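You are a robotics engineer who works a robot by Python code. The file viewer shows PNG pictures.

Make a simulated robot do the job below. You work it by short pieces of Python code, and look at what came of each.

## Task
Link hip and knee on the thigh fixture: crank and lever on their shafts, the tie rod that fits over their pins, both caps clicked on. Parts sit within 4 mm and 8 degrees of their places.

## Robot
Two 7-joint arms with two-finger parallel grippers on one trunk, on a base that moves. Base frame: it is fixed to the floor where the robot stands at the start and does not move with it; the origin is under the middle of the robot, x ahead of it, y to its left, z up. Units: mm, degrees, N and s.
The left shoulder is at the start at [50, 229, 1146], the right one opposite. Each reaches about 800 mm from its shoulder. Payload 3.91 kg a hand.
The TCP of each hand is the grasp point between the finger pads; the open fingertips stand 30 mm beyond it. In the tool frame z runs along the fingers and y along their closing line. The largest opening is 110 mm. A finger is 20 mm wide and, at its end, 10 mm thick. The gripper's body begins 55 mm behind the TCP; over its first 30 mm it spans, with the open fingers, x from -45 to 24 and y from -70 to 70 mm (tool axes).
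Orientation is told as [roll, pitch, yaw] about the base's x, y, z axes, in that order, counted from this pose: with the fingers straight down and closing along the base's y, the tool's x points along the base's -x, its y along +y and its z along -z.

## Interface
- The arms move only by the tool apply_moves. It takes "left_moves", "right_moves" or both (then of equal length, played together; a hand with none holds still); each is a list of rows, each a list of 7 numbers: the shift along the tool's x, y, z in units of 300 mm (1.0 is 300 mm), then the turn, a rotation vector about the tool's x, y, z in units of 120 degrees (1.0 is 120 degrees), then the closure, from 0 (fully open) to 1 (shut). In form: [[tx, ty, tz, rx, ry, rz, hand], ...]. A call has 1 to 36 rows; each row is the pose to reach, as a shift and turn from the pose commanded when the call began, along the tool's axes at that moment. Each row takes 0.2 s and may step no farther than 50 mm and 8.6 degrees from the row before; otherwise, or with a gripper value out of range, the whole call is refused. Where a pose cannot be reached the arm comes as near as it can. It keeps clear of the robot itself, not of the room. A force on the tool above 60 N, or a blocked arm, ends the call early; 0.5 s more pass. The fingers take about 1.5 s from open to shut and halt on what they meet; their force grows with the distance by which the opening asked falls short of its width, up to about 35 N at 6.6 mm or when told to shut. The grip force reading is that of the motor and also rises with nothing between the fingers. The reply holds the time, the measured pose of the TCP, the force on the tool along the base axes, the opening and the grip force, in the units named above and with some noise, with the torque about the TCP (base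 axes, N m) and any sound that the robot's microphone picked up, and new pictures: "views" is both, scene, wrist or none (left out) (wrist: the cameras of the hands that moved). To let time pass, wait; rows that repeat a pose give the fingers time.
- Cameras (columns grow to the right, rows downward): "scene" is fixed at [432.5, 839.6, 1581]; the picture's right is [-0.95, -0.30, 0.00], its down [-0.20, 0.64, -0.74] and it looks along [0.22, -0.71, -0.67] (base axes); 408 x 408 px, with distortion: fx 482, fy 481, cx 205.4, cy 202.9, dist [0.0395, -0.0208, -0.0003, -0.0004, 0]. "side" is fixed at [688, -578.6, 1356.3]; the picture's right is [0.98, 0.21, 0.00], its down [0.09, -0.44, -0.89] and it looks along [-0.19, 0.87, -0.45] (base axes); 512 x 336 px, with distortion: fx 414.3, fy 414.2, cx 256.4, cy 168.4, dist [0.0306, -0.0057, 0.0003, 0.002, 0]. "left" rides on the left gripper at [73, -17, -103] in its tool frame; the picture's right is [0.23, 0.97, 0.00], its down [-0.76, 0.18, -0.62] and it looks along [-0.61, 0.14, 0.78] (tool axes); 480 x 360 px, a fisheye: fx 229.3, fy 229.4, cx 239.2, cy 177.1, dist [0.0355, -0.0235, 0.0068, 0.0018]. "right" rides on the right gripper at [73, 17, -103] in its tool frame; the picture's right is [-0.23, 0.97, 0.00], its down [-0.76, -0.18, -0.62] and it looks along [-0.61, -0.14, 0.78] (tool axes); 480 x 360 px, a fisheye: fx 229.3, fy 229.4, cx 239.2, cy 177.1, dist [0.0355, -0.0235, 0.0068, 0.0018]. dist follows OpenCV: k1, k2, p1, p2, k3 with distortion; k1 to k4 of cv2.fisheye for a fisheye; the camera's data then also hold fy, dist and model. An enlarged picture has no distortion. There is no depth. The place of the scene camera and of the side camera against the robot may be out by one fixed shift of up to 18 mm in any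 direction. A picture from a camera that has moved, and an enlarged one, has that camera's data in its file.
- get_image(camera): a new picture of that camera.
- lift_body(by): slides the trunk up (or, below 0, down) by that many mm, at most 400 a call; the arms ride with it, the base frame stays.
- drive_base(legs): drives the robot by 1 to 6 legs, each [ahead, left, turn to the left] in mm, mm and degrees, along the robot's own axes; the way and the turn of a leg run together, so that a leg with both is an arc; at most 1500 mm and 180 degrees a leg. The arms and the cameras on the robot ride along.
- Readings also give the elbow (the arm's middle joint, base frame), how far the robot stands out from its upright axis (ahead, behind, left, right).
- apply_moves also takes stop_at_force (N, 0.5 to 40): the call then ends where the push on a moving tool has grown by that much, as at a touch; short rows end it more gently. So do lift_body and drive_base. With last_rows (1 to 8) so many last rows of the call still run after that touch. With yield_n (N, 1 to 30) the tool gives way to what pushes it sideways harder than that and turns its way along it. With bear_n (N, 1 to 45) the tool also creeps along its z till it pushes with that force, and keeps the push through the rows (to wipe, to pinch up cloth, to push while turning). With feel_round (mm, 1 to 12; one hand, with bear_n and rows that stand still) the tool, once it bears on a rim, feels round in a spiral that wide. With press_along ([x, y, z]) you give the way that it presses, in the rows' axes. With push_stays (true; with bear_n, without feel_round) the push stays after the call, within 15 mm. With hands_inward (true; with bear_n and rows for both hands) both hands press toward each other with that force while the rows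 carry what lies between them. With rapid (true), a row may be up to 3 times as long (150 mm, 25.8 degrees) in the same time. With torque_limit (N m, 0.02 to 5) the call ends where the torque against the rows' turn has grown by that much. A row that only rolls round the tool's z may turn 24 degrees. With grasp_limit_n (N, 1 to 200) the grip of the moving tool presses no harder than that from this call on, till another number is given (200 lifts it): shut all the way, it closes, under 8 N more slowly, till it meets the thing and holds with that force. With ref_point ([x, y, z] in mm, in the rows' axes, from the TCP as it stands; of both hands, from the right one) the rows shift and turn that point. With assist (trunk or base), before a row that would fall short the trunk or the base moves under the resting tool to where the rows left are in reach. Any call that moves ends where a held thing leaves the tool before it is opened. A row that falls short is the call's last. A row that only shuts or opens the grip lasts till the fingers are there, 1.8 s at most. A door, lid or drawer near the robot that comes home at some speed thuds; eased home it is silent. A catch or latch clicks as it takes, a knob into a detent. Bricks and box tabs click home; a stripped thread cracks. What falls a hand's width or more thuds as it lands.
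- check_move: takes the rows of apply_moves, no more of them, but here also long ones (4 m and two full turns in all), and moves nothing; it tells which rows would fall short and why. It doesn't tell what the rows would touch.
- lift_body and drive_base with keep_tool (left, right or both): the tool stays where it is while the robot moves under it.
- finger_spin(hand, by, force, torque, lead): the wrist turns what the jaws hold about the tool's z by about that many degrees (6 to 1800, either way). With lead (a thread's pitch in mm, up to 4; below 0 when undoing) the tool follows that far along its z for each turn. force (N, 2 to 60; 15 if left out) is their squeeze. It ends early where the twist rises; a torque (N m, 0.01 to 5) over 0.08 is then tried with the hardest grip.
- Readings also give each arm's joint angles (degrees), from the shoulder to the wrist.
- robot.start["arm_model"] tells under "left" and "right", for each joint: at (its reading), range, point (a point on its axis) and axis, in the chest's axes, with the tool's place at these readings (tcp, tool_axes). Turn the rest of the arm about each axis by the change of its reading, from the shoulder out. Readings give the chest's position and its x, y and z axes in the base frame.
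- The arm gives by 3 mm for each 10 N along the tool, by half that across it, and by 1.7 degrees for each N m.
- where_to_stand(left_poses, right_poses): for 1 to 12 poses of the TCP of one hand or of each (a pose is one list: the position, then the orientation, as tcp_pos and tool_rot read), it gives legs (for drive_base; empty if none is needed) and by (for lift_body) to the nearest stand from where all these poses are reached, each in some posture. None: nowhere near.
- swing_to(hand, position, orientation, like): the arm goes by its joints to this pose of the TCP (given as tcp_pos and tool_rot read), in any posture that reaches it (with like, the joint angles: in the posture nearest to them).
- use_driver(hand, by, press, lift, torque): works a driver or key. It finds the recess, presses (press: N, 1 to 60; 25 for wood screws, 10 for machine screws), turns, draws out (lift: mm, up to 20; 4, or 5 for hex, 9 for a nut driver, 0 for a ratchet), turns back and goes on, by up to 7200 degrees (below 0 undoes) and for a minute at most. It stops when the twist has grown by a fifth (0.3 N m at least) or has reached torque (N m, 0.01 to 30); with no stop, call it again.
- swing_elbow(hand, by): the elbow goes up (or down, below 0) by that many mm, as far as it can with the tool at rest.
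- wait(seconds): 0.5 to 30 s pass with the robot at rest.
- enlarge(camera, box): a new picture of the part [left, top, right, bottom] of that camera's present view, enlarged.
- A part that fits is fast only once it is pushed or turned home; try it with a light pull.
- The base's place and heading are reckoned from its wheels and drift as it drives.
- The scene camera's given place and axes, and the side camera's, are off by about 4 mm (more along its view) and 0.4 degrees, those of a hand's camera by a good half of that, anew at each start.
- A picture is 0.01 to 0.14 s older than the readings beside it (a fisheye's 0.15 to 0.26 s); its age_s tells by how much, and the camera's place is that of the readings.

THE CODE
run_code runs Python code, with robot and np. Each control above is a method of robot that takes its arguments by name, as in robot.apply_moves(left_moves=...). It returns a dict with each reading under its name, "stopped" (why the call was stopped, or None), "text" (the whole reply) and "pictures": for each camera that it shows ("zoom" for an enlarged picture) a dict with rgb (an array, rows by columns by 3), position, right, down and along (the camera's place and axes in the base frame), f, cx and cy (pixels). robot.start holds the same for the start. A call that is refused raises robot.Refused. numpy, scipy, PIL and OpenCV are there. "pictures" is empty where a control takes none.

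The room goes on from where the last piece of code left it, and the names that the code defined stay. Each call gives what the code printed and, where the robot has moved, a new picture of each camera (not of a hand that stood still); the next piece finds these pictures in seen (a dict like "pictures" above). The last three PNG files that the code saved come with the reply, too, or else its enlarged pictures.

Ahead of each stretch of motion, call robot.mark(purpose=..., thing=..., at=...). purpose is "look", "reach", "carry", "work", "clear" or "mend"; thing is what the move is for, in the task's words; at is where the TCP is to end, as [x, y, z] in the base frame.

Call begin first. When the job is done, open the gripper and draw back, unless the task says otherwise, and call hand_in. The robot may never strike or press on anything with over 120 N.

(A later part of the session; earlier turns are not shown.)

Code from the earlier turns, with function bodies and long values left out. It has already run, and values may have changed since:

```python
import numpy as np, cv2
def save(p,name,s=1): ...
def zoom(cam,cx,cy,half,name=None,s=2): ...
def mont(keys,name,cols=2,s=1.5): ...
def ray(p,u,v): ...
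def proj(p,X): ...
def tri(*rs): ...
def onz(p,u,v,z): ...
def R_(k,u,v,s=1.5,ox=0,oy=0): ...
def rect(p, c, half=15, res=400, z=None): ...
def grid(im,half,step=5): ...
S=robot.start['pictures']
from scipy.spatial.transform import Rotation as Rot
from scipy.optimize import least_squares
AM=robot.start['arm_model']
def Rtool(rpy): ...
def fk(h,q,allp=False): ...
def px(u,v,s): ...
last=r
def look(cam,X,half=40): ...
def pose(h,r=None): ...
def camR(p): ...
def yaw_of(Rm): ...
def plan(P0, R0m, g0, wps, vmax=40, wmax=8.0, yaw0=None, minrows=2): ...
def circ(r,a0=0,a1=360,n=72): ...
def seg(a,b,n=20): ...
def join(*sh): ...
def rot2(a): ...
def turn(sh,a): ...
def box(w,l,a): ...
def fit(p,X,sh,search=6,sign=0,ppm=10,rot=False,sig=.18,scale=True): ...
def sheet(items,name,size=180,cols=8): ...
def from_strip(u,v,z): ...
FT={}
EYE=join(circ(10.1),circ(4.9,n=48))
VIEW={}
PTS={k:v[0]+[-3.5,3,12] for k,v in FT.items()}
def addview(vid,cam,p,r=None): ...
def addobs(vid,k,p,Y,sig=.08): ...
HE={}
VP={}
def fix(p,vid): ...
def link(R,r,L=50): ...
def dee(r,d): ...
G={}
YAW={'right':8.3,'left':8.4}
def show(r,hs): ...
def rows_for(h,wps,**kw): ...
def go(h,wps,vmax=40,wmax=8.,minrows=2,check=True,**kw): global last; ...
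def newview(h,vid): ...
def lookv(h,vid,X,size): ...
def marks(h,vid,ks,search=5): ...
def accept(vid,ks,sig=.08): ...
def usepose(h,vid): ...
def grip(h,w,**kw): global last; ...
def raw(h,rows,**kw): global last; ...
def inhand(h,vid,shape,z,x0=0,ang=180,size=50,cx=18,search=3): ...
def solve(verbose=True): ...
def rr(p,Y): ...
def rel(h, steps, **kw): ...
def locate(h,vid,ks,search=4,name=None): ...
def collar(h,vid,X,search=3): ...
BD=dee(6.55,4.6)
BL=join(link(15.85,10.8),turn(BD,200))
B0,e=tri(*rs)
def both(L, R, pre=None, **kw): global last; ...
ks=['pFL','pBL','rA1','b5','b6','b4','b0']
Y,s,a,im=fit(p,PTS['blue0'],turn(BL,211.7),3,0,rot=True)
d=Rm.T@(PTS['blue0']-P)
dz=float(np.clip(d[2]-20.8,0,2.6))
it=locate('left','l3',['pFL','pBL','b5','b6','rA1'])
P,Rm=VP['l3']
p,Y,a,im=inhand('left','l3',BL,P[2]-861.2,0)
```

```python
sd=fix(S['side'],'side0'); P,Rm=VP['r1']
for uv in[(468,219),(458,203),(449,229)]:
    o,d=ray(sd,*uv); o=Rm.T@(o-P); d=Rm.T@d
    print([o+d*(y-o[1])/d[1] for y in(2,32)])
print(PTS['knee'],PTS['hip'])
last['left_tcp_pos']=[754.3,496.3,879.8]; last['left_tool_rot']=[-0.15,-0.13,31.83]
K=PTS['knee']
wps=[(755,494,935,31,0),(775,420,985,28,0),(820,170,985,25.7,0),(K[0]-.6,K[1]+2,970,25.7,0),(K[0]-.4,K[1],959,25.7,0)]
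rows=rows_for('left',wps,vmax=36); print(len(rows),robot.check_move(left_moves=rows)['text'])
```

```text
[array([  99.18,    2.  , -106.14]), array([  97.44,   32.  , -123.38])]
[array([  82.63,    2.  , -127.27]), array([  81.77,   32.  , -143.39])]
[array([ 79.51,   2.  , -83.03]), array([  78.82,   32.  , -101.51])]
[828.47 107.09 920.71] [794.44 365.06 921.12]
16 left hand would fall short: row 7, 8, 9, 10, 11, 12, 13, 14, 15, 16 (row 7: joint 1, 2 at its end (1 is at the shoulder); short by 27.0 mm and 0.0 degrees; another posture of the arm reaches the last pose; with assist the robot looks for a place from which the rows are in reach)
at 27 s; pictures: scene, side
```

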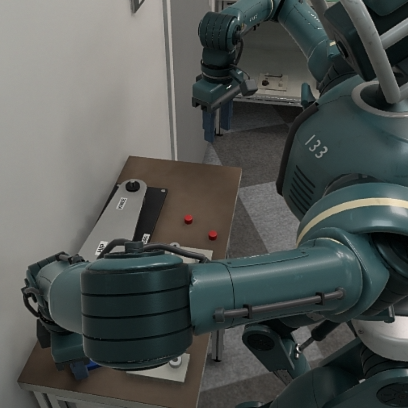

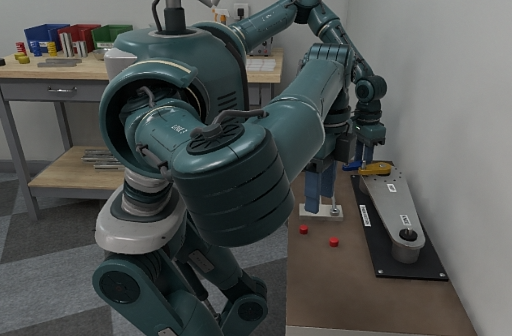

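```python
print('bench leg',onz(S['scene'],218,134,0),onz(S['scene'],400,112,0))
def Rz(a): return Rot.from_euler('z',a,degrees=True).as_matrix()
def ik(h,base,X,yaw,q0,zc=1146.3):
    Rb=Rz(base[2]); Pt=Rb.T@(np.array(X,float)-[base[0],base[1],zc]); Rt=Rb.T@Rtool([0,0,yaw]); rg=np.array(AM[h]['range'])
    def res(q):
        P,Rm=fk(h,q); m=np.minimum(q-rg[:,0],rg[:,1]-q)
        return np.r_[P-Pt,200*cv2.Rodrigues(Rt.T@Rm)[0].ravel(),.3*np.exp(-m/10)]
    s=least_squares(res,np.array(q0,float),max_nfev=150); q=s.x
    return q,np.minimum(q-rg[:,0],rg[:,1]-q).min(),np.linalg.norm(s.fun[:6])
qL=last['left_joint angles'];qR=last['right_joint angles']
for base in[(372,-30,-12),(378,-70,-12),(378,-70,-7)]:
    print(base)
    for h,nm,X,yw in[('left','knee',(828.5,107,938),25.7),('left','rod',(680,348,880),-84.5),('left','rod+',(680,348,880),95.5),('left','rodput',(766,215,950),-82.5),('left','rodput+',(766,215,950),97.5),('left','cap2',(632,153,882),0),('left','hipcap',(749,344,965),0),('right','cap1',(697,122,882),0),('right','kneecap',(783,86,965),0)]:
        q,m,e=ik(h,base,X,yw,qL if h=='left' else qR); print('  ',h,nm,np.round(q),round(m,1),round(e,2))
```

```text
bench leg [ 1065.51 -1438.39     0.  ] [   60.92 -2000.01     0.  ]
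(372, -30, -12)
   left knee [-55. 136.  41. 113. 106. -61.  92.] 10.6 0.0
   left rod [  5. 124. -49. 133.  92. -38. -47.] 10.7 0.0
   left rod+ [ 28. 116. -63. 133.  86. -52. 133.] 10.7 0.0
   left rodput [-29. 113.  19. 129.  99. -68. -24.] 15.1 0.0
   left rodput+ [-24. 123.   9. 129. 104. -58. 154.] 15.1 0.0
   left cap2 [-50. 128.  20. 153.  68. -53. 106.] -8.9 0.01
   left hipcap [ 35. 109. -44. 124.  99. -76.  32.] 20.3 0.0
   right cap1 [  73.  -24.  -90.   75. -107.   92.  -93.] -1.3 0.0
   right kneecap [  94.  -21.  -93.   64.  -84.   88. -107.] 1.7 0.0
(378, -70, -12)
   left knee [-49. 131.  35. 116. 105. -61.  88.] 16.4 0.0
   left rod [ 20. 122. -62. 129.  94. -42. -59.] 15.2 0.0
   left rod+ [ 19. 123. -62. 129.  94. -42. 121.] 15.2 0.0
   left rodput [-11. 106.   2. 129.  97. -73. -31.] 15.3 0.0
   left rodput+ [-11. 115.  -3. 129. 101. -63. 147.] 15.3 0.0
   left cap2 [-35. 107.   5. 154.  67. -64.  88.] -10.4 0.02
   left hipcap [ 38. 114. -51. 120. 102. -72.  23.] 24.0 0.0
   right cap1 [  72.  -32.  -90.   65. -108.   92.  -95.] -9.4 0.02
   right kneecap [  92.  -29.  -90.   54.  -88.   90. -109.] -6.5 0.01
(378, -70, -7)
   left knee [-55. 137.  42. 112. 107. -61.  86.] 10.3 0.0
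   left rod [ 11. 118. -48. 127.  94. -46. -57.] 17.0 0.0
   left rod+ [  9. 119. -47. 127.  95. -45. 123.] 17.0 0.0
   left rodput [-32. 113.  22. 125.  99. -69. -32.] 18.9 0.0
   left rodput+ [-29. 117.  17. 125. 102. -65. 148.] 19.0 0.0
   left cap2 [-45. 122.  15. 151.  70. -54.  91.] -7.1 0.01
   left hipcap [ 21. 108. -31. 117. 101. -75.  25.] 26.6 0.0
   right cap1 [  73.  -27.  -90.   69. -107.   92.  -91.] -3.9 0.01
   right kneecap [  94.  -23.  -93.   61.  -85.   88. -104.] 0.4 0.0
at 27 s; pictures: none, as the robot has not moved
```

```python
# quick margin test: sweep the elbow circle (shoulder joints and elbow only)
def marg(h,base,X):
    sg=1 if h=='left' else -1
    w=Rz(base[2]).T@(np.array(X,float)+[0,0,190]-[base[0],base[1],1146.3])-[50,229*sg,0]; w[1]*=sg
    D=np.linalg.norm(w); a,b=310.6,300.7
    if D>a+b-8: return -99
    j4=180-np.degrees(np.arccos((a*a+b*b-D*D)/(2*a*b)))-7.5
    c=(a*a-b*b+D*D)/(2*D); rad=np.sqrt(a*a-c*c); u=w/D; e1=np.cross([0,0,1],u); e1/=np.linalg.norm(e1); e2=np.cross(u,e1)
    t=np.radians(np.arange(-10,91,2))[:,None]; nn=np.cos(t)*e1+np.sin(t)*e2
    al=np.arctan2(rad,c)-np.radians(3.7)*-1*-1
    E=np.cos(al)*u+np.sin(al)*nn
    return E,j4
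out=[]
tasksL=[('knee',(828.5,107,938),25.7),('kneeup',(828.5,107,975),25.7),('rod',(680,348,880),-84.5),('rodput',(766,215,950),-82.5)]
for base in[(330,-40,-12),(310,-50,-12),(300,-70,-12),(310,-20,-18),(300,-30,-22),(320,-100,-5),(290,0,-25)]:
    print(base,[ (nm,round(ik('left',base,X,yw,qL)[1])) for nm,X,yw in tasksL+[('cap1',(697,122,882),0),('cap2',(632,153,882),0),('hipcap',(749,344,965),0),('kneecap',(783,86,965),0)]])
```

```text
(330, -40, -12) [('knee', 9), ('kneeup', 11), ('rod', 19), ('rodput', 25), ('cap1', 12), ('cap2', -1), ('hipcap', 30), ('kneecap', 11)]
(310, -50, -12) [('knee', 8), ('kneeup', 10), ('rod', 24), ('rodput', 29), ('cap1', 13), ('cap2', 2), ('hipcap', 35), ('kneecap', 11)]
(300, -70, -12) [('knee', 9), ('kneeup', 11), ('rod', 28), ('rodput', 30), ('cap1', 16), ('cap2', 4), ('hipcap', 40), ('kneecap', 13)]
(310, -20, -18) [('knee', 12), ('kneeup', 14), ('rod', 18), ('rodput', 24), ('cap1', 12), ('cap2', -2), ('hipcap', 28), ('kneecap', 14)]
(300, -30, -22) [('knee', 18), ('kneeup', 20), ('rod', 19), ('rodput', 24), ('cap1', 11), ('cap2', -3), ('hipcap', 30), ('kneecap', 20)]
(320, -100, -5) [('knee', 6), ('kneeup', 8), ('rod', 32), ('rodput', 25), ('cap1', 13), ('cap2', 6), ('hipcap', 40), ('kneecap', 9)]
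(290, 0, -25) [('knee', 17), ('kneeup', 20), ('rod', 16), ('rodput', 23), ('cap1', 12), ('cap2', -2), ('hipcap', 27), ('kneecap', 19)]
at 27 s; pictures: none, as the robot has not moved
```

```python
base=(272,-60,-18)
mm=[(nm,round(ik('left',base,X,yw,qL)[1])) for nm,X,yw in tasksL+[('cap1',(697,122,882),0),('cap2',(632,153,882),0),('cap2up',(632,153,930),0),('hipcap',(749,344,965),0),('kneecap',(783,86,965),0)]]; print(mm)
assert min(m for _,m in mm)>=2
robot.mark(purpose='carry',thing='lever',at=[828.3,107,938])
r=go('left',[(754,497,915,33,0),(744,538,990,44,0)],vmax=28)
assert last['left_tcp_pos'][2]>985 and last['left_gripper_width']>30
r=robot.drive_base(legs=[[-49,-250,-26.2]]); last={**last,**r}; show(last,['left','right']); print(r['robot x, y, heading'])
YAW={h:last[h+'_tool_rot'][2] for h in YAW}
```

```text
[('knee', 13), ('kneeup', 16), ('rod', 29), ('rodput', 34), ('cap1', 19), ('cap2', 5), ('cap2up', 3), ('hipcap', 39), ('kneecap', 17)]
t 28.9 stopped: None
left [742.6, 533.5, 989.2] [-0.1, -0.2, 44.3] F [-0.5, -0.8, -0.3] T [0.0, 0.02, 0.02] w 31.1 34.8 q [-42.7, 135.2, 31.2, 105.0, 117.9, -64.1, 72.7] elb [491.9, 650.4, 1300.1]
["left joints allow a turn about the tool's z of: [250.0, -100.0]", 'chest position: [341.3, 182.7, 1146.4]']
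t 31.7 stopped: None
left [787.8, 79.0, 989.7] [0.0, -0.1, 17.5] F [0.4, 0.2, -0.1] T [0.02, 0.01, -0.01] w 31.1 34.6 q [-42.8, 135.3, 31.3, 104.8, 117.9, -64.1, 72.6] elb [614.7, 293.6, 1298.8]
right [484.5, -355.0, 1041.4] [-0.1, 0.1, -46.4] F [-0.4, 0.1, 0.4] T [0.02, 0.04, 0.01] w 46.6 0.1 q [109.8, 63.8, -90.8, 136.9, -71.5, 95.2, -78.0] elb [299.1, -590.3, 1199.6]
['chest position: [270.9, -54.9, 1145.6]']
[271.3, -54.6, -18.5]
at 32 s; pictures: scene, right, left, side
```

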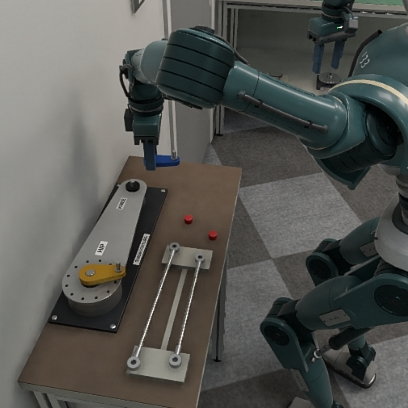

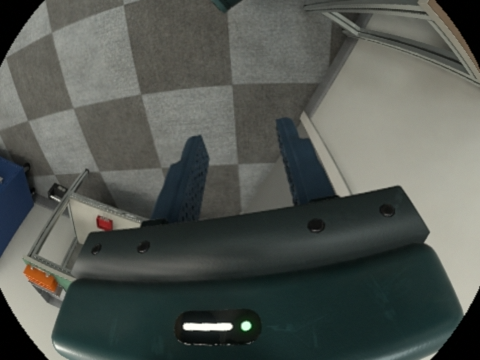

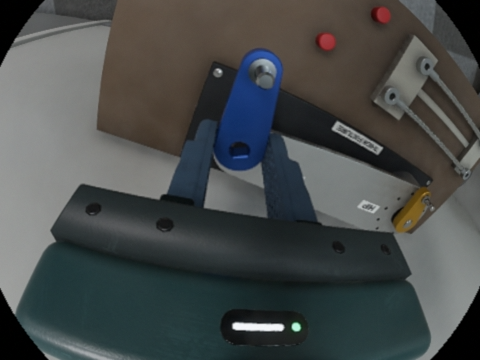

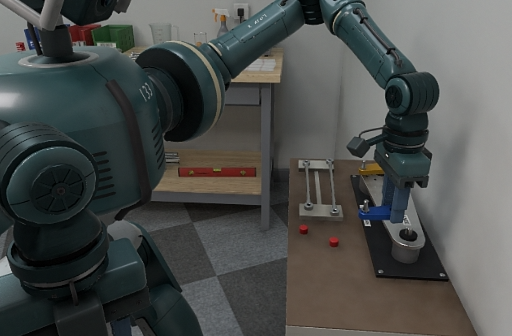

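```python
DR=[np.eye(3),np.zeros(3)]
def locate(h,vid,ks,search=4,name=None,weak=False,it2=1):
    p=robot.get_image(camera=h)['pictures'][h]; addview(vid,h,p); _,Po,Ro=VIEW.pop(vid)
    P0=DR[0]@Po+DR[1]; R0m=DR[0]@Ro
    def up(y):
        P=P0+y[:3]; Rm=cv2.Rodrigues(np.radians(y[3:]))[0]@R0m; return (P,Rm),(P+Rm@HE[h][0],Rm@HE[h][1])
    VP[vid],CP[vid]=up(np.zeros(6))
    for rep in range(it2):
        it=[];ob=[]
        for k in ks:
            _,sh,sg=FT[k]; p=lookv(h,vid,PTS[k],np.abs(sh[0]).max()+4+search)
            Y,s,_,im=fit(p,PTS[k],sh,search+(4 if k[0]=='L' else 0),sg); it.append(('%s %.3f'%(k,s),im))
            d=CP[vid][1].T@(Y-CP[vid][0]); ob.append((PTS[k],d/np.linalg.norm(d)))
        def res(y):
            c=up(y)[1]; return np.concatenate([np.cross(c[1].T@(X-c[0]),d)/.07 for X,d in ob]+([y[:3]/[15,15,2],y[3:]/[.15,.15,2]] if weak else [y[:3]/1.5,y[3:]/.15]))
        s=least_squares(res,np.zeros(6),loss='soft_l1'); VP[vid],CP[vid]=up(s.x)
        print('located',VP[vid][0],yaw_of(VP[vid][1]),'corr',s.x,'res',np.linalg.norm(s.fun[:-6].reshape(-1,3),axis=1)*.07)
    if weak:
        DR[0]=Rz(yaw_of(VP[vid][1])[2]-yaw_of(Ro)[2]); DR[1]=(VP[vid][0]-DR[0]@Po)*[1,1,0]
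    if name: sheet(it,name,160)
    return it
it=locate('left','l4',['pFR','Lfix','rA2','rB2','Lhip'],search=12,name='a.png',weak=True,it2=2)
p,Y,a,im=inhand('left','l4',BL,17.9,-.3); save(im,'b.png',.6)
C,s,i3=collar('left','l4',Y+np.r_[rot2(a)@[50,0],3]); print('collar',C,s,np.degrees(np.arctan2(*(C-Y)[1::-1]))%360)
print('hole->shaft',PTS['knee']-Y)
```

```text
located [789.32  80.67 991.1 ] [-0.5   0.12 17.38] corr [ 1.42  1.51  1.44 -0.5   0.09 -0.11] res [0.01 0.21 0.24 0.04 0.04]
located [789.68  80.18 990.45] [-0.26  0.15 17.46] corr [ 1.77  1.02  0.79 -0.28  0.18 -0.03] res [0.01 0.22 0.33 0.09 0.01]
held [790.11  79.71 972.55] scale 0.999908304508043 dir 197.3142603643804 in tool [-0.32 -0.49 17.9 ] -0.14100528742281615
collar [739.58  66.94 975.55] 1.0105430668845228 194.18581486922966
hole->shaft [ 38.36  27.38 -51.84]
at 32 s; pictures: a.png, b.png
```

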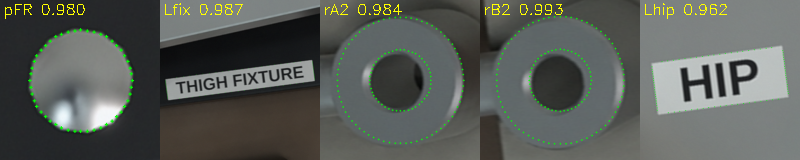

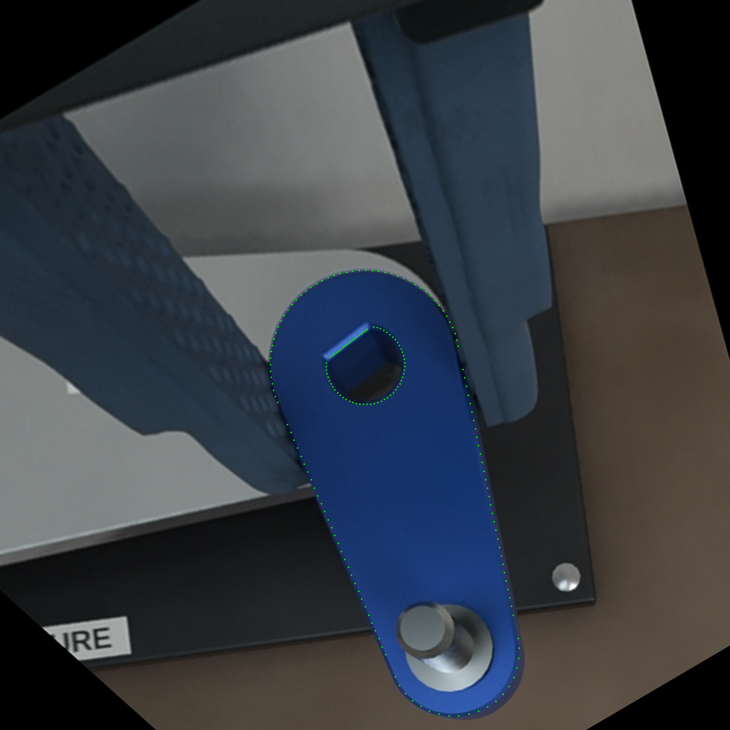

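```python
r=rel('left',[(7,5,-2,1.5,0),(20,14,-8,4.3,0),(32,23,-17,7,0),(37.5,27,-27,8.2,0),(38.4,27.4,-33,8.2,0),(38.4,27.4,-35,8.2,0)])
```

```text
t 33.3 stopped: None
left [826.8, 107.2, 952.8] [0.1, -0.3, 25.9] F [0.1, 0.3, 0.0] T [0.03, -0.02, 0.02] w 31.1 34.8 q [-49.4, 135.0, 29.3, 96.2, 117.6, -61.0, 73.1] elb [628.1, 289.2, 1278.0]
["left joints allow a turn about the tool's z of: [250.0, -100.0]", 'chest position: [271.2, -55.7, 1145.4]']
at 33 s; pictures: scene, left, side
```

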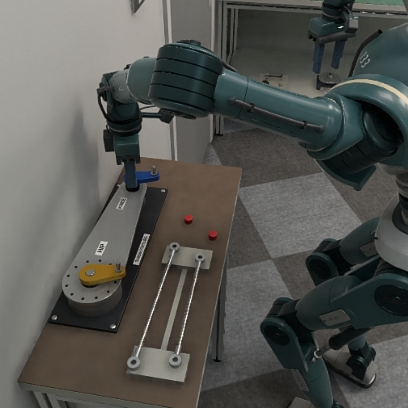

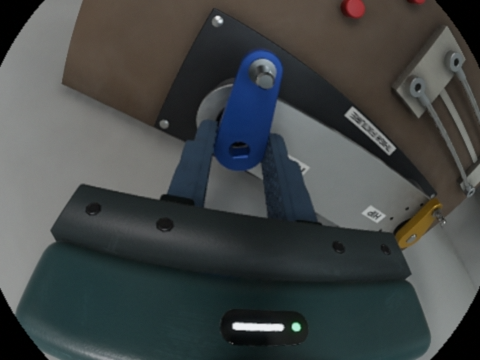

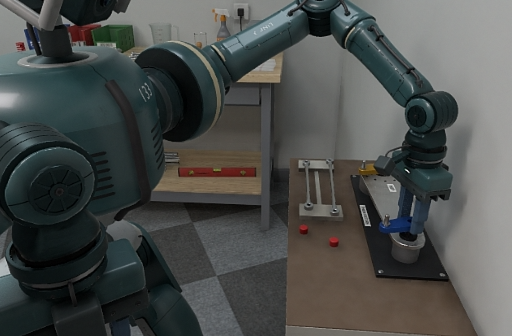

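```python
it=locate('left','l5',['pFR','Lfix','Lknee','Lhip'],search=5)
p,Y,a,im=inhand('left','l5',BL,17.9,-.3); save(im,'b.png',.7)
C,s,i3=collar('left','l5',Y+np.r_[rot2(a)@[50,0],3],1); print('collar',C,s,np.degrees(np.arctan2(*(C-Y)[1::-1]))%360); it.append(('c',i3))
def lookf(c,X): return fix(look(c,np.array(X)-[0,0,8],43 if c=='side' else 34),c+'0')
rs=[rr(p,C)]
for c in('side','scene'):
    pp=lookf(c,C); C2,s,_,i2=fit(pp,C,circ(7.05),2); print(c,C2,s); it.append((c,i2)); rs.append(rr(pp,C2))
print(tri(*rs)); print('hole->shaft',PTS['knee']-Y); sheet(it,'a.png',180)
def pair(X,name='c.png'): save(np.hstack([cv2.resize(lookf('side',X)['rgb'],(940,612)),cv2.resize(lookf('scene',X)['rgb'],(612,612))]),name)
pair([815,100,925])
```

```text
located [828.18 109.84 953.32] [-0.09 -0.15 25.92] corr [ 0.2   2.04  0.55 -0.23  0.02  0.06] res [0.08 0.06 0.51 0.06]
held [828.96 109.44 935.42] scale 1.0107103427712736 dir 205.28882690570398 in tool [-0.48 -0.67 17.9 ] -0.6285177385380867
collar [783.95  88.36 938.42] 1.0221747282221354 205.09324564915792
side [783.67  86.35 938.42] 0.9982333161814876
scene [783.61  87.78 938.42] 0.9952242540007772
(array([783.84,  87.88, 938.  ]), [0.5760290040070207, 0.46547418240110555, 0.4149092806276537])
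hole->shaft [ -0.49  -2.35 -14.71]
at 33 s; pictures: b.png, a.png, c.png
```

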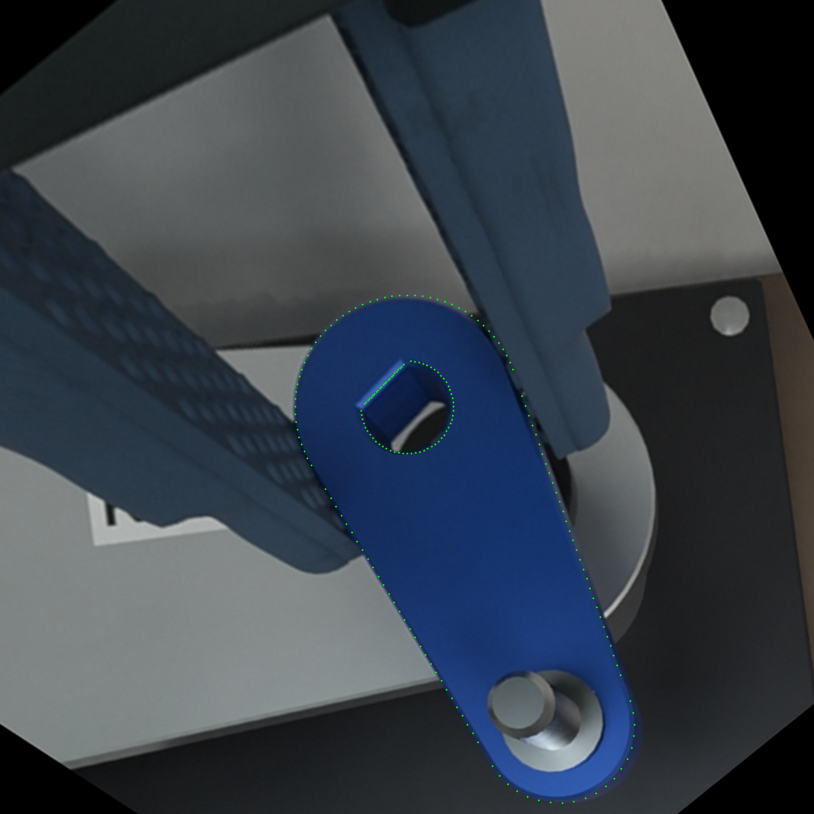

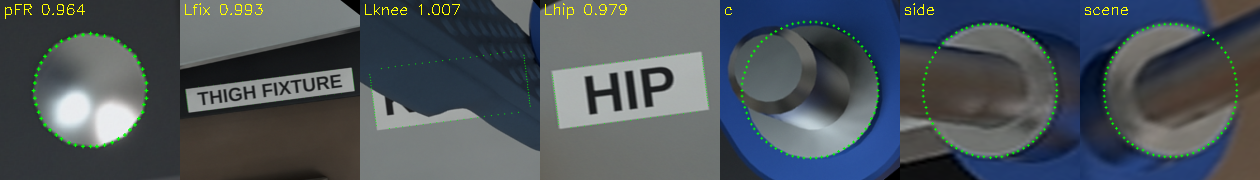

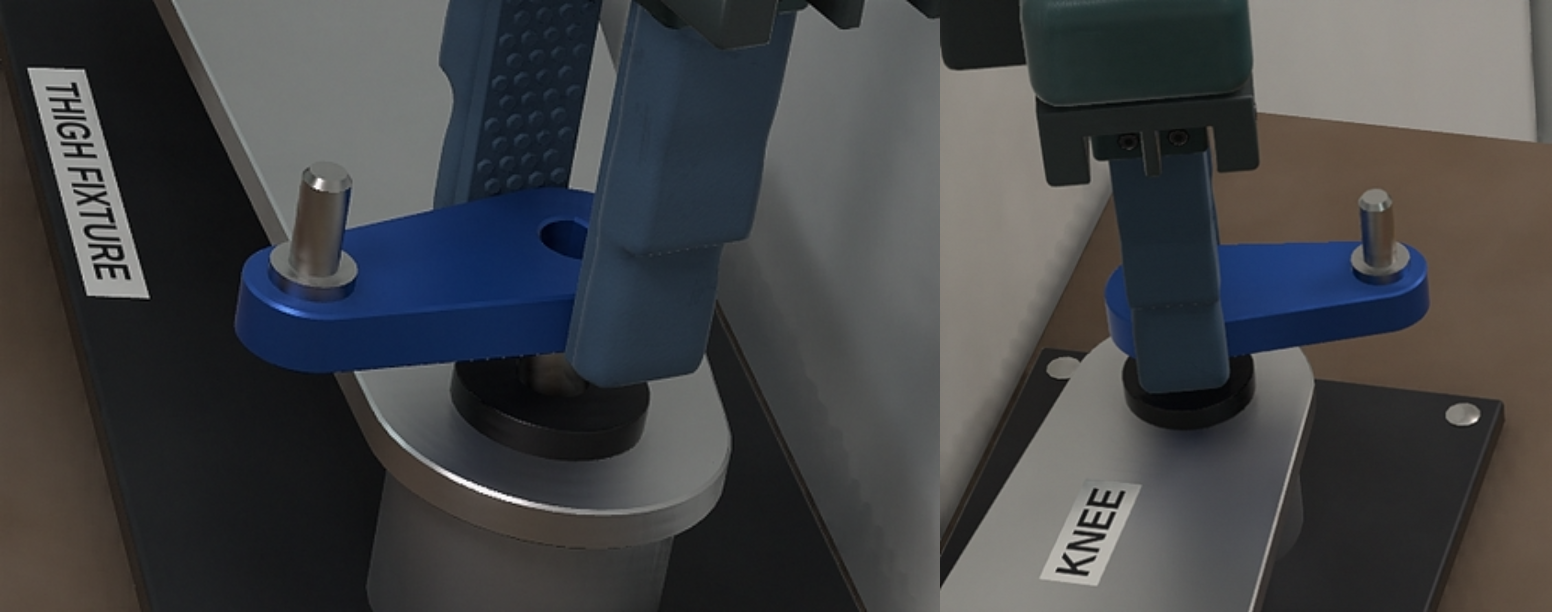

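```python
it=locate('left','l5',['pFR','pBR','Lfix','Lhip'],search=5)
p,Y,a,im=inhand('left','l5',BL,17.9,-.3)
C,s,i3=collar('left','l5',Y+np.r_[rot2(a)@[50,0],3],1); print('collar',C,s,np.degrees(np.arctan2(*(C-Y)[1::-1]))%360)
print('fixed only',tri(*rs[1:]),'all',tri(rr(p,C),*rs[1:]))
Y2,s,a2,im=fit(p,Y,turn(BD,45.5),1,0,rot=True); print('D',Y2,s,a2+45.5)
print('hole->shaft',PTS['knee']-Y)
```

```text
located [828.32 109.53 953.06] [ 0.06 -0.15 25.93] corr [ 0.34  1.74  0.29 -0.1   0.08  0.07] res [0.05 0.05 0.08 0.08]
held [829.07 109.19 935.16] scale 1.0103620827010356 dir 205.31746983033 in tool [-0.48 -0.65 17.9 ] -0.6092776087589752
collar [783.78  87.68 938.16] 1.0318306302576723 205.40194584708442
fixed only (array([783.83,  87.2 , 937.9 ]), [0.04706679556000469, 0.04706679555991031]) all (array([783.8 ,  87.49, 937.94]), [0.23410065185151788, 0.21068582122954266, 0.17107815882514418])
D [828.88 109.28 935.16] 0.9539048893962604 46.1986800828351
hole->shaft [ -0.6   -2.1  -14.44]
at 33 s; pictures: 481_zoom.png, 483_zoom.png, 485_zoom.png
```

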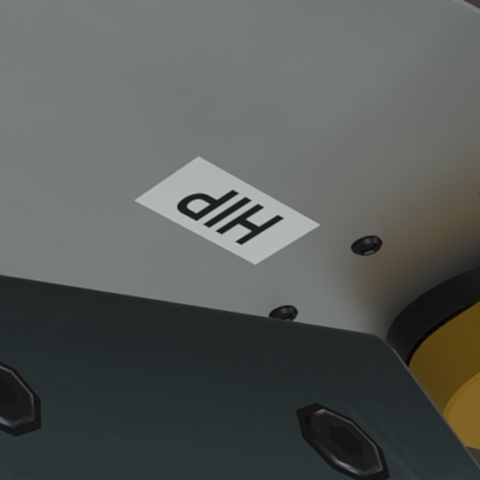

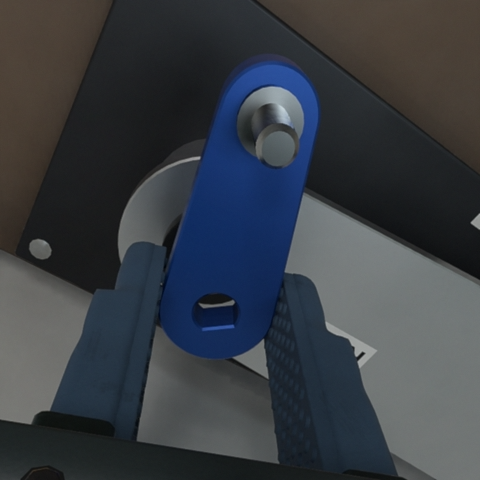

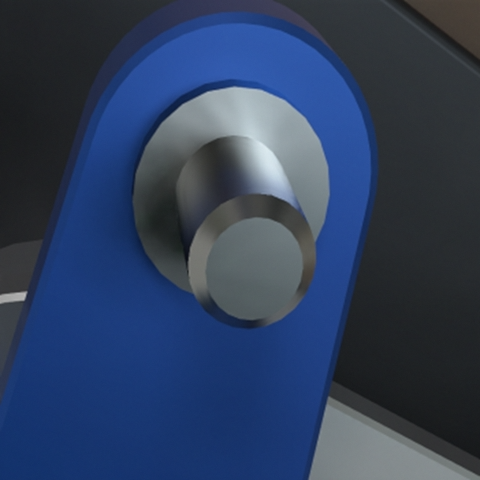

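```python
r=rel('left',[(-.4,-1.6,0,0,0)])
def lever_check(vid):
    it=locate('left',vid,['pFR','pBR','Lfix','Lhip'],search=5)
    p,Y,a,im=inhand('left',vid,BL,17.9,-.3)
    C,s,i3=collar('left',vid,Y+np.r_[rot2(a)@[50,0],3],1); rs=[rr(p,C)]
    for c in('side','scene'):
        pp=lookf(c,C); C2,s,_,i2=fit(pp,C,circ(7.05),2); rs.append(rr(pp,C2))
    print('collar',C,'fixed',tri(*rs[1:])); print('hole->shaft',PTS['knee']-Y); save(im,'b.png',.6)
lever_check('l6')
```

```text
t 33.8 stopped: None
left [825.4, 107.1, 953.5] [0.1, -0.3, 25.8] F [0.4, -0.1, 0.0] T [0.04, 0.0, -0.02] w 31.1 35.3 q [-49.3, 135.2, 29.4, 96.4, 117.7, -61.1, 73.3] elb [631.8, 289.0, 1280.8]
["left joints allow a turn about the tool's z of: [250.0, -100.0]", 'chest position: [271.2, -55.7, 1145.4]']
located [827.88 108.47 952.53] [ 0.04 -0.24 25.89] corr [ 1.68  1.72 -1.37 -0.07 -0.02  0.15] res [0.04 0.03 0.02 0.02]
held [828.63 108.12 934.63] scale 1.0112326275751624 dir 205.28689648761005 in tool [-0.45 -0.66 17.9 ] -0.6055480466270833
collar [783.4   86.43 937.63] fixed (array([783.16,  85.87, 938.76]), [0.0019025158704817195, 0.0019025158708302035])
hole->shaft [ -0.17  -1.03 -13.92]
at 34 s; pictures: scene, side, b.png
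```

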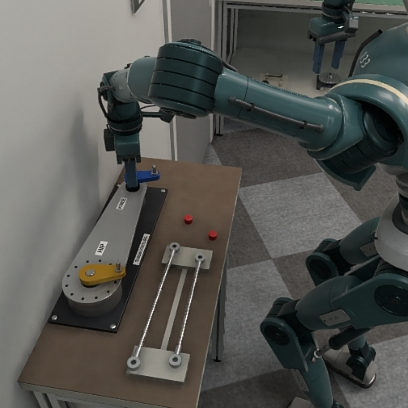

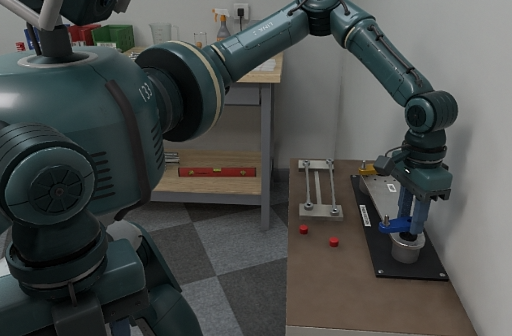

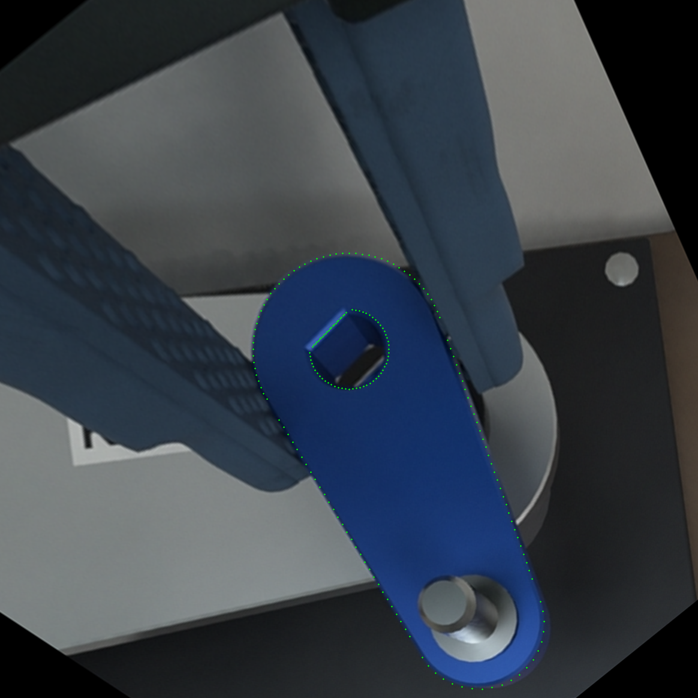

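```python
robot.mark(purpose='work',thing='lever',at=[826,106.5,937])
r=rel('left',[(0,-.4,-d,0,0) for d in (2,4,6.5,9.5,12.5,15,17,19,21,23)],stop_at_force=14)
lever_check('l7'); pair([815,100,915])
```

```text
t 36.1 stopped: None
left [825.5, 104.3, 938.4] [-0.1, -0.4, 25.9] F [-1.7, 3.0, 12.6] T [0.02, 0.1, 0.01] w 31.1 34.7 q [-51.6, 135.5, 29.2, 96.0, 116.8, -58.8, 73.8] elb [635.7, 285.6, 1272.3]
["left joints allow a turn about the tool's z of: [250.0, -100.0]", 'chest position: [267.8, -55.7, 1147.3]']
located [827.62 106.94 936.94] [-0.07 -0.38 25.94] corr [ 0.78  1.49 -1.51  0.02 -0.01  0.16] res [0.06 0.05 0.04 0.05]
held [828.38 107.08 919.04] scale 1.0063177348099652 dir 206.13958292624037 in tool [-0.63 -0.19 17.9 ] 0.19529485645684364
collar [783.23  84.8  922.04] fixed (array([783.21,  85.23, 922.7 ]), [0.02152260850347845, 0.021522608503424925])
hole->shaft [0.08 0.01 1.67]
at 36 s; pictures: scene, left, side, b.png, c.png
```

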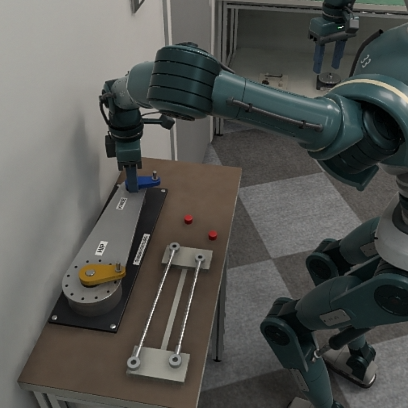

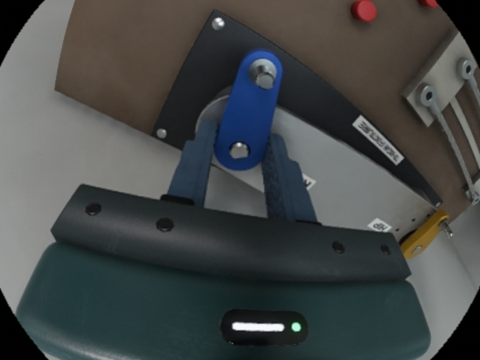

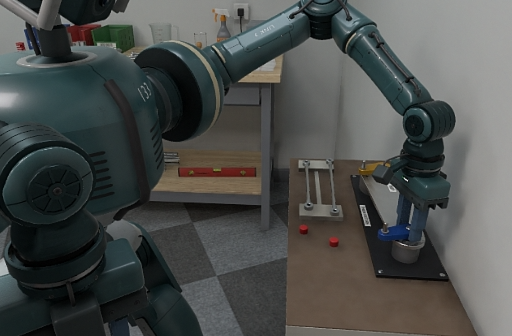

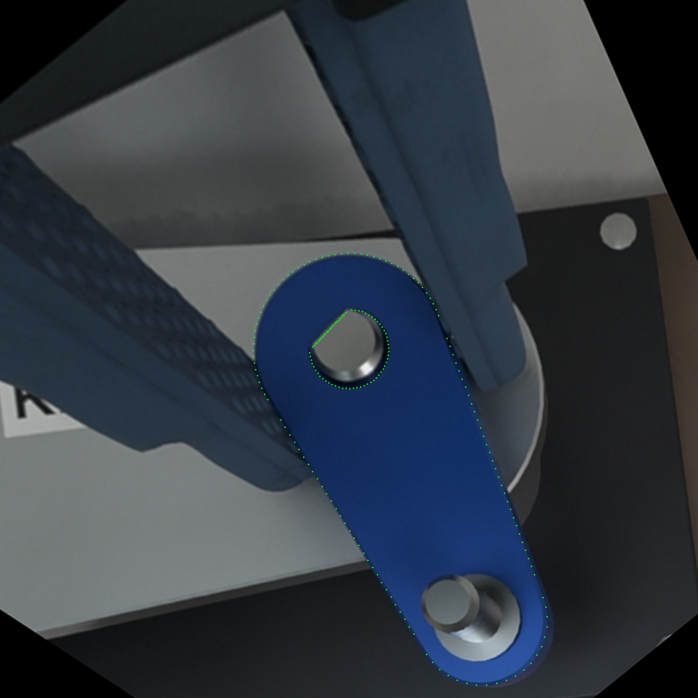

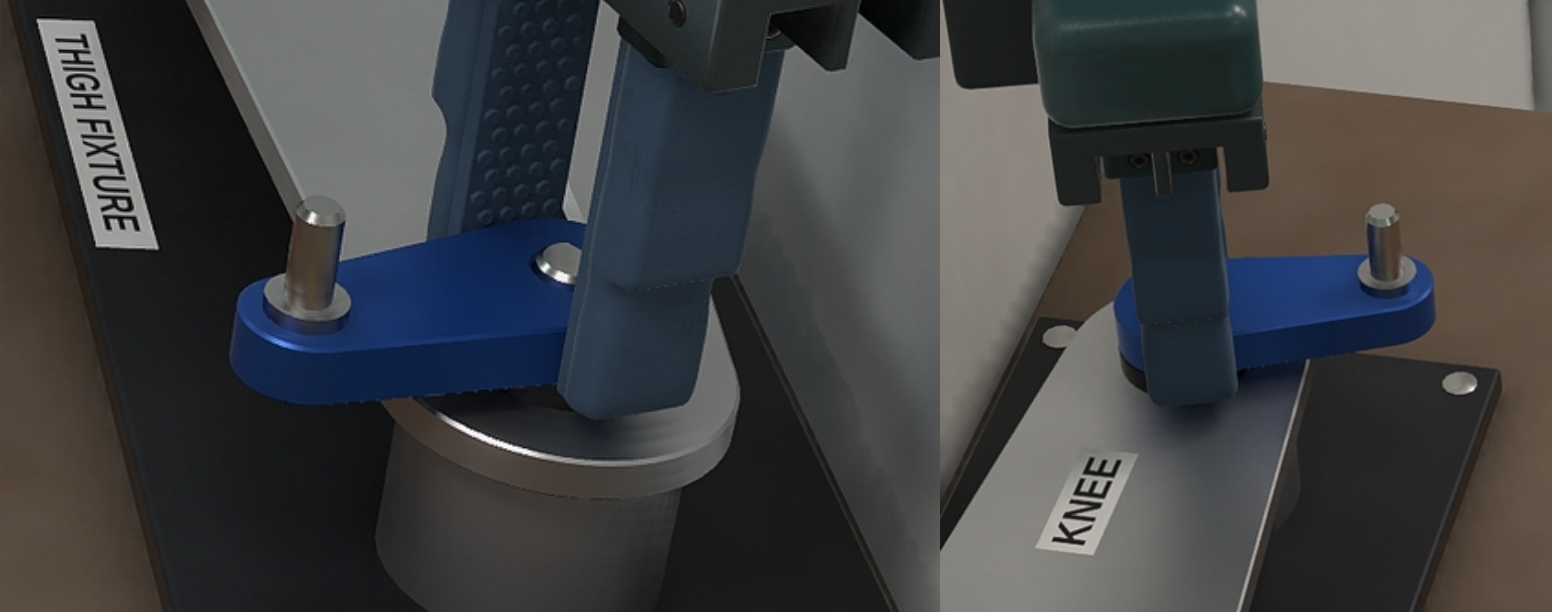

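```python
P,Rm=VP['l7']; ims=[]
for c in('side','scene'):
    pp=fix(look(c,P+[0,0,35],70 if c=='side' else 45),c+'0'); im=cv2.resize(pp['rgb'],None,fx=2,fy=2,interpolation=cv2.INTER_CUBIC); im=np.clip(im*1.5,0,255).astype(np.uint8)
    for x in(-24,24):
        for y in(-70,70):
            u,v=(proj(pp,P+Rm@[x,y,-55])[0]+.5)*2; cv2.circle(im,(int(u),int(v)),3,(255,0,0),-1)
    for x in(-10,10):
        for y in(-25.5,25.5):
            u,v=(proj(pp,P+Rm@[x,y,30])[0]+.5)*2; cv2.circle(im,(int(u),int(v)),3,(255,255,0),-1)
    save(im,c+'_g.png')
```

```text
at 36 s; pictures: side_g.png, scene_g.png
```

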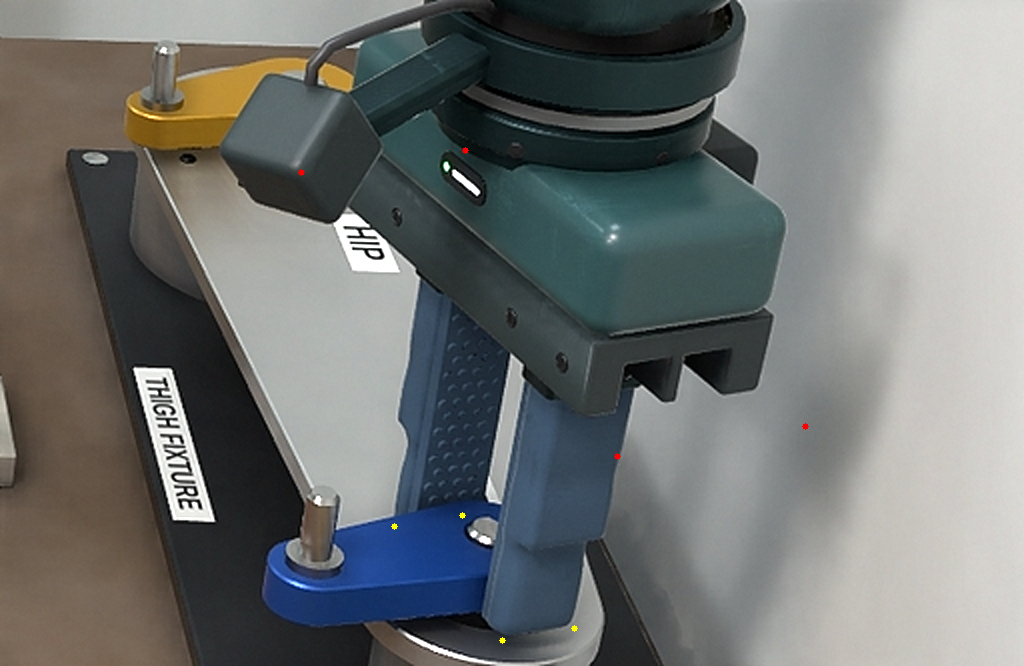

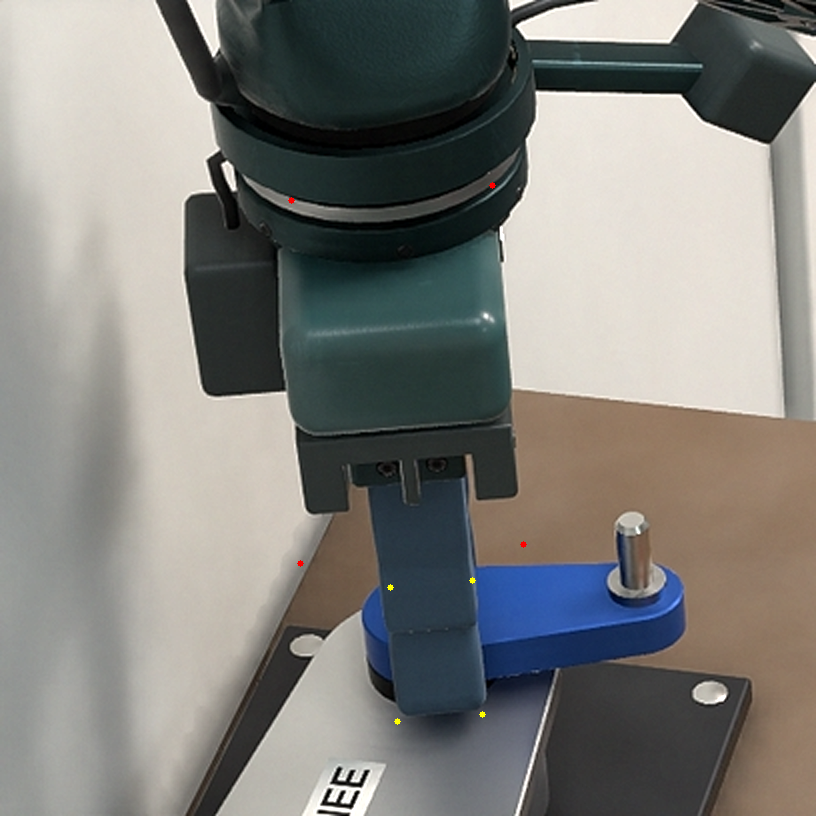

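```python
robot.mark(purpose='clear',thing='lever',at=[825,107,978])
r=rel('left',[(0,0,6.5,0,0),(0,0,6.5,0,46)])
last['left_tcp_pos']=[827.9,107.6,936.8]; last['left_tool_rot']=[0.05,-0.25,25.88]
M=(PTS['rA1']+PTS['rA2'])/2; d=PTS['rA1']-PTS['rA2']; ang=np.degrees(np.arctan2(d[1],d[0])); print(M,ang,np.linalg.norm(d))
robot.mark(purpose='reach',thing='tie rod',at=[M[0],M[1],889])
r=go('left',[(826,108,978,26,46),(765,200,1000,55,36),(688,335,975,93,30),(M[0],M[1],918,ang,30)],vmax=34)
```

```text
t 36.8 stopped: None
left [824.8, 104.3, 938.1] [0.0, -0.4, 25.9] F [0.8, -0.1, 0.5] T [-0.01, 0.0, 0.0] w 46.6 0.1 q [-51.2, 135.4, 29.0, 96.6, 116.7, -58.7, 74.2] elb [636.0, 285.8, 1273.4]
["left joints allow a turn about the tool's z of: [250.0, -100.0]", 'chest position: [270.0, -54.9, 1147.0]']
[679.47 347.79 871.97] 95.54341619864091 259.9971650770463
t 40.2 stopped: None
left [678.7, 344.5, 919.6] [0.0, 0.1, 95.4] F [-0.4, 0.1, -0.1] T [0.01, -0.01, -0.01] w 31.4 0.1 q [20.2, 119.3, -51.0, 117.0, 105.7, -54.4, 117.8] elb [443.3, 422.0, 1281.5]
["left joints allow a turn about the tool's z of: [290.0, -90.0]", 'chest position: [270.1, -54.8, 1146.9]']
at 40 s; pictures: scene, left, side
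```

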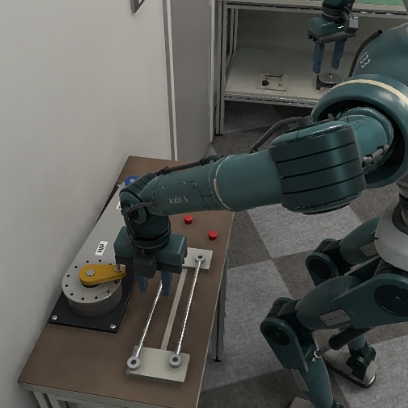

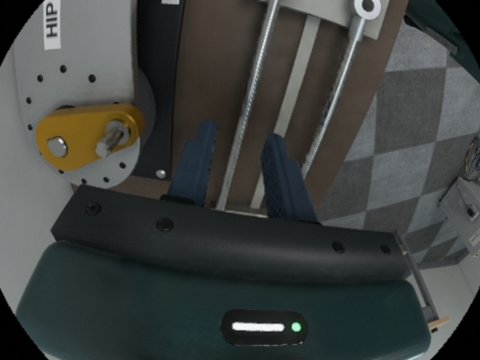

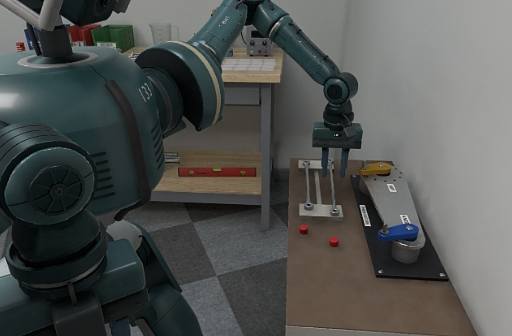

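```python
it=locate('left','l8',['pFL','b2','b3','b5','b0','b1'],search=5)
P,Rm=VP['l8']; print('rod mid in tool',Rm.T@(M-[0,0,5]-P))
CH=PTS['hip']*[1,1,0]+np.r_[rot2(205.5)@[50,0],922.5]; rs=[]
for c in('side','scene'):
    pp=lookf(c,CH); C2,s,_,i2=fit(pp,CH,circ(7.05),2); print(c,C2,s); it.append((c,i2)); rs.append(rr(pp,C2))
CH,e=tri(*rs); print('hip collar',CH,e)
pp=lookf('side',[783.2,85.2,922.6]); CK,s,_,i2=fit(pp,np.array([783.2,85.2,CH[2]]),circ(7.05),2); it.append(('k',i2)); print('knee collar',CK,np.linalg.norm(CK-CH))
sheet(it,'a.png',170,9)
p=lookv('left','l8',M,70); save(grid(rect(p,M-[0,0,5],40,800),40,5),'b.png')
```

```text
located [680.44 346.38 918.91] [ 0.01  0.24 95.58] corr [-0.33  1.19 -1.05 -0.15 -0.03  0.2 ] res [0.05 0.02 0.02 0.05 0.01 0.01]
rod mid in tool [-1.71  0.82 51.93]
side [749.19 342.6  922.5 ] 1.0004047747754277
scene [747.78 345.5  922.5 ] 0.9963042468244389
hip collar [748.86 344.58 921.35] [0.49522606377591727, 0.4952260637759811]
knee collar [782.97  85.3  921.35] 261.5163009004151
at 40 s; pictures: a.png, b.png
```

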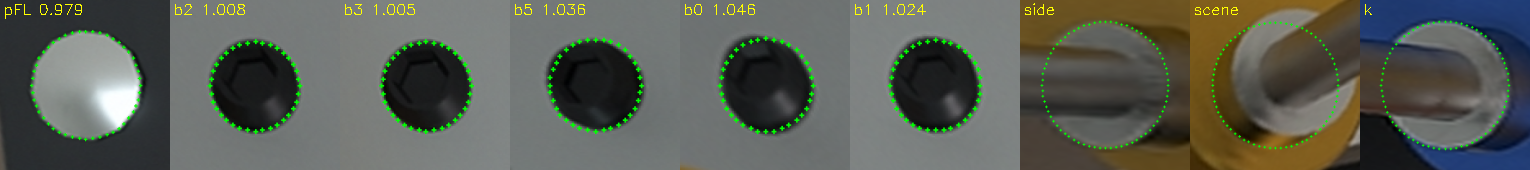

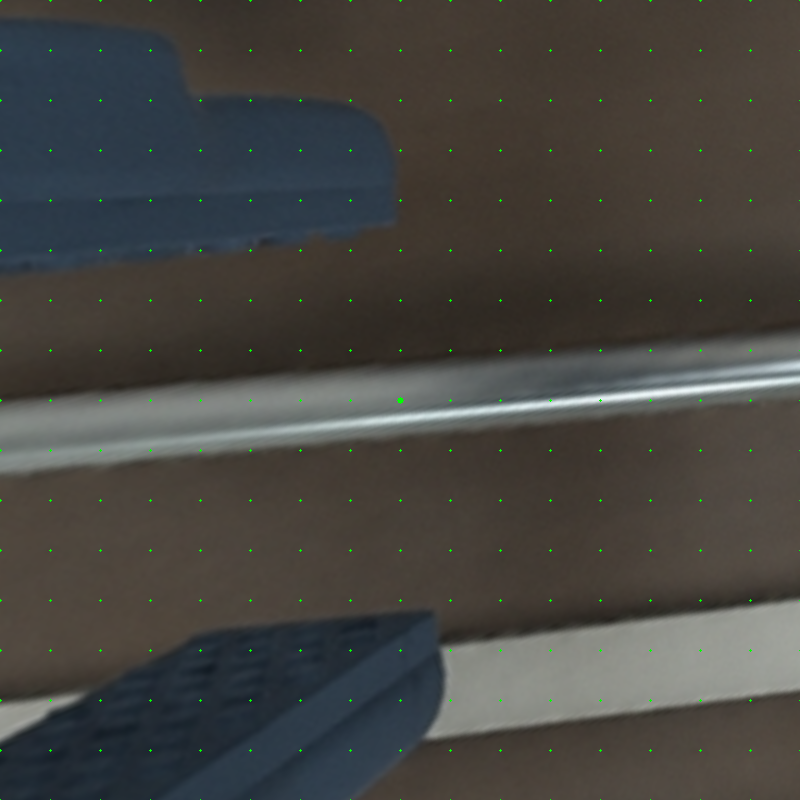

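```python
r=raw('left',[[-.5,.4,6,0,-.05,0,28],[-1.2,.9,16,0,-.1,0,25],[-1.5,1.1,25,0,-.15,0,22],[-1.5,1.1,29.5,0,-.15,0,20],[-1.5,1.1,29.5,0,-.15,0,0]])
it=locate('left','l9',['pFL','b2','b3','b5'],search=5)
P,Rm=VP['l9']
def eyes(E0,search=3):
    out=[];it=[]
    for X in E0:
        rs=[]
        for c in('side','scene'):
            pp=lookf(c,X); Y,s,_,im=fit(pp,X,EYE,search); it.append((c,im)); rs.append(rr(pp,Y)); print('  ',c,Y,round(s,3))
        Y,e=tri(*rs); out.append(Y); print('eye',Y,e)
    return out,it
E,it2=eyes([PTS['rA1'],PTS['rA2']]); ET=[Rm.T@(e-P) for e in E]; print(ET); sheet(it+it2,'a.png',170)
```

```text
t 42.1 stopped: None
left [676.6, 347.0, 889.7] [0.1, 0.1, 95.5] F [-0.5, -0.1, 1.5] T [-0.02, -0.04, 0.03] w 7.2 35.3 q [18.1, 116.2, -53.4, 116.1, 102.0, -50.8, 119.4] elb [456.9, 425.1, 1266.1]
["left joints allow a turn about the tool's z of: [290.0, -90.0]", 'chest position: [270.1, -54.8, 1146.9]']
located [679.03 350.09 889.34] [ 1.46  0.12 95.62] corr [-0.17  2.55 -0.35 -0.11  1.38  0.14] res [0.58 0.46 0.25 5.44]
   side [664.84 475.84 871.95] 1.037
   scene [664.87 477.03 871.95] 0.981
eye [664.91 476.81 871.53] [0.094047628963302, 0.0940476289629569]
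   side [691.13 218.16 872.  ] 0.981
   scene [690.8  218.07 872.  ] 0.946
eye [690.97 218.06 872.  ] [0.16990677060701107, 0.16990677060710774]
[array([-127.53,    1.19,   17.59]), array([132.52,   0.59,  17.63])]
at 42 s; pictures: scene, left, side, a.png
```

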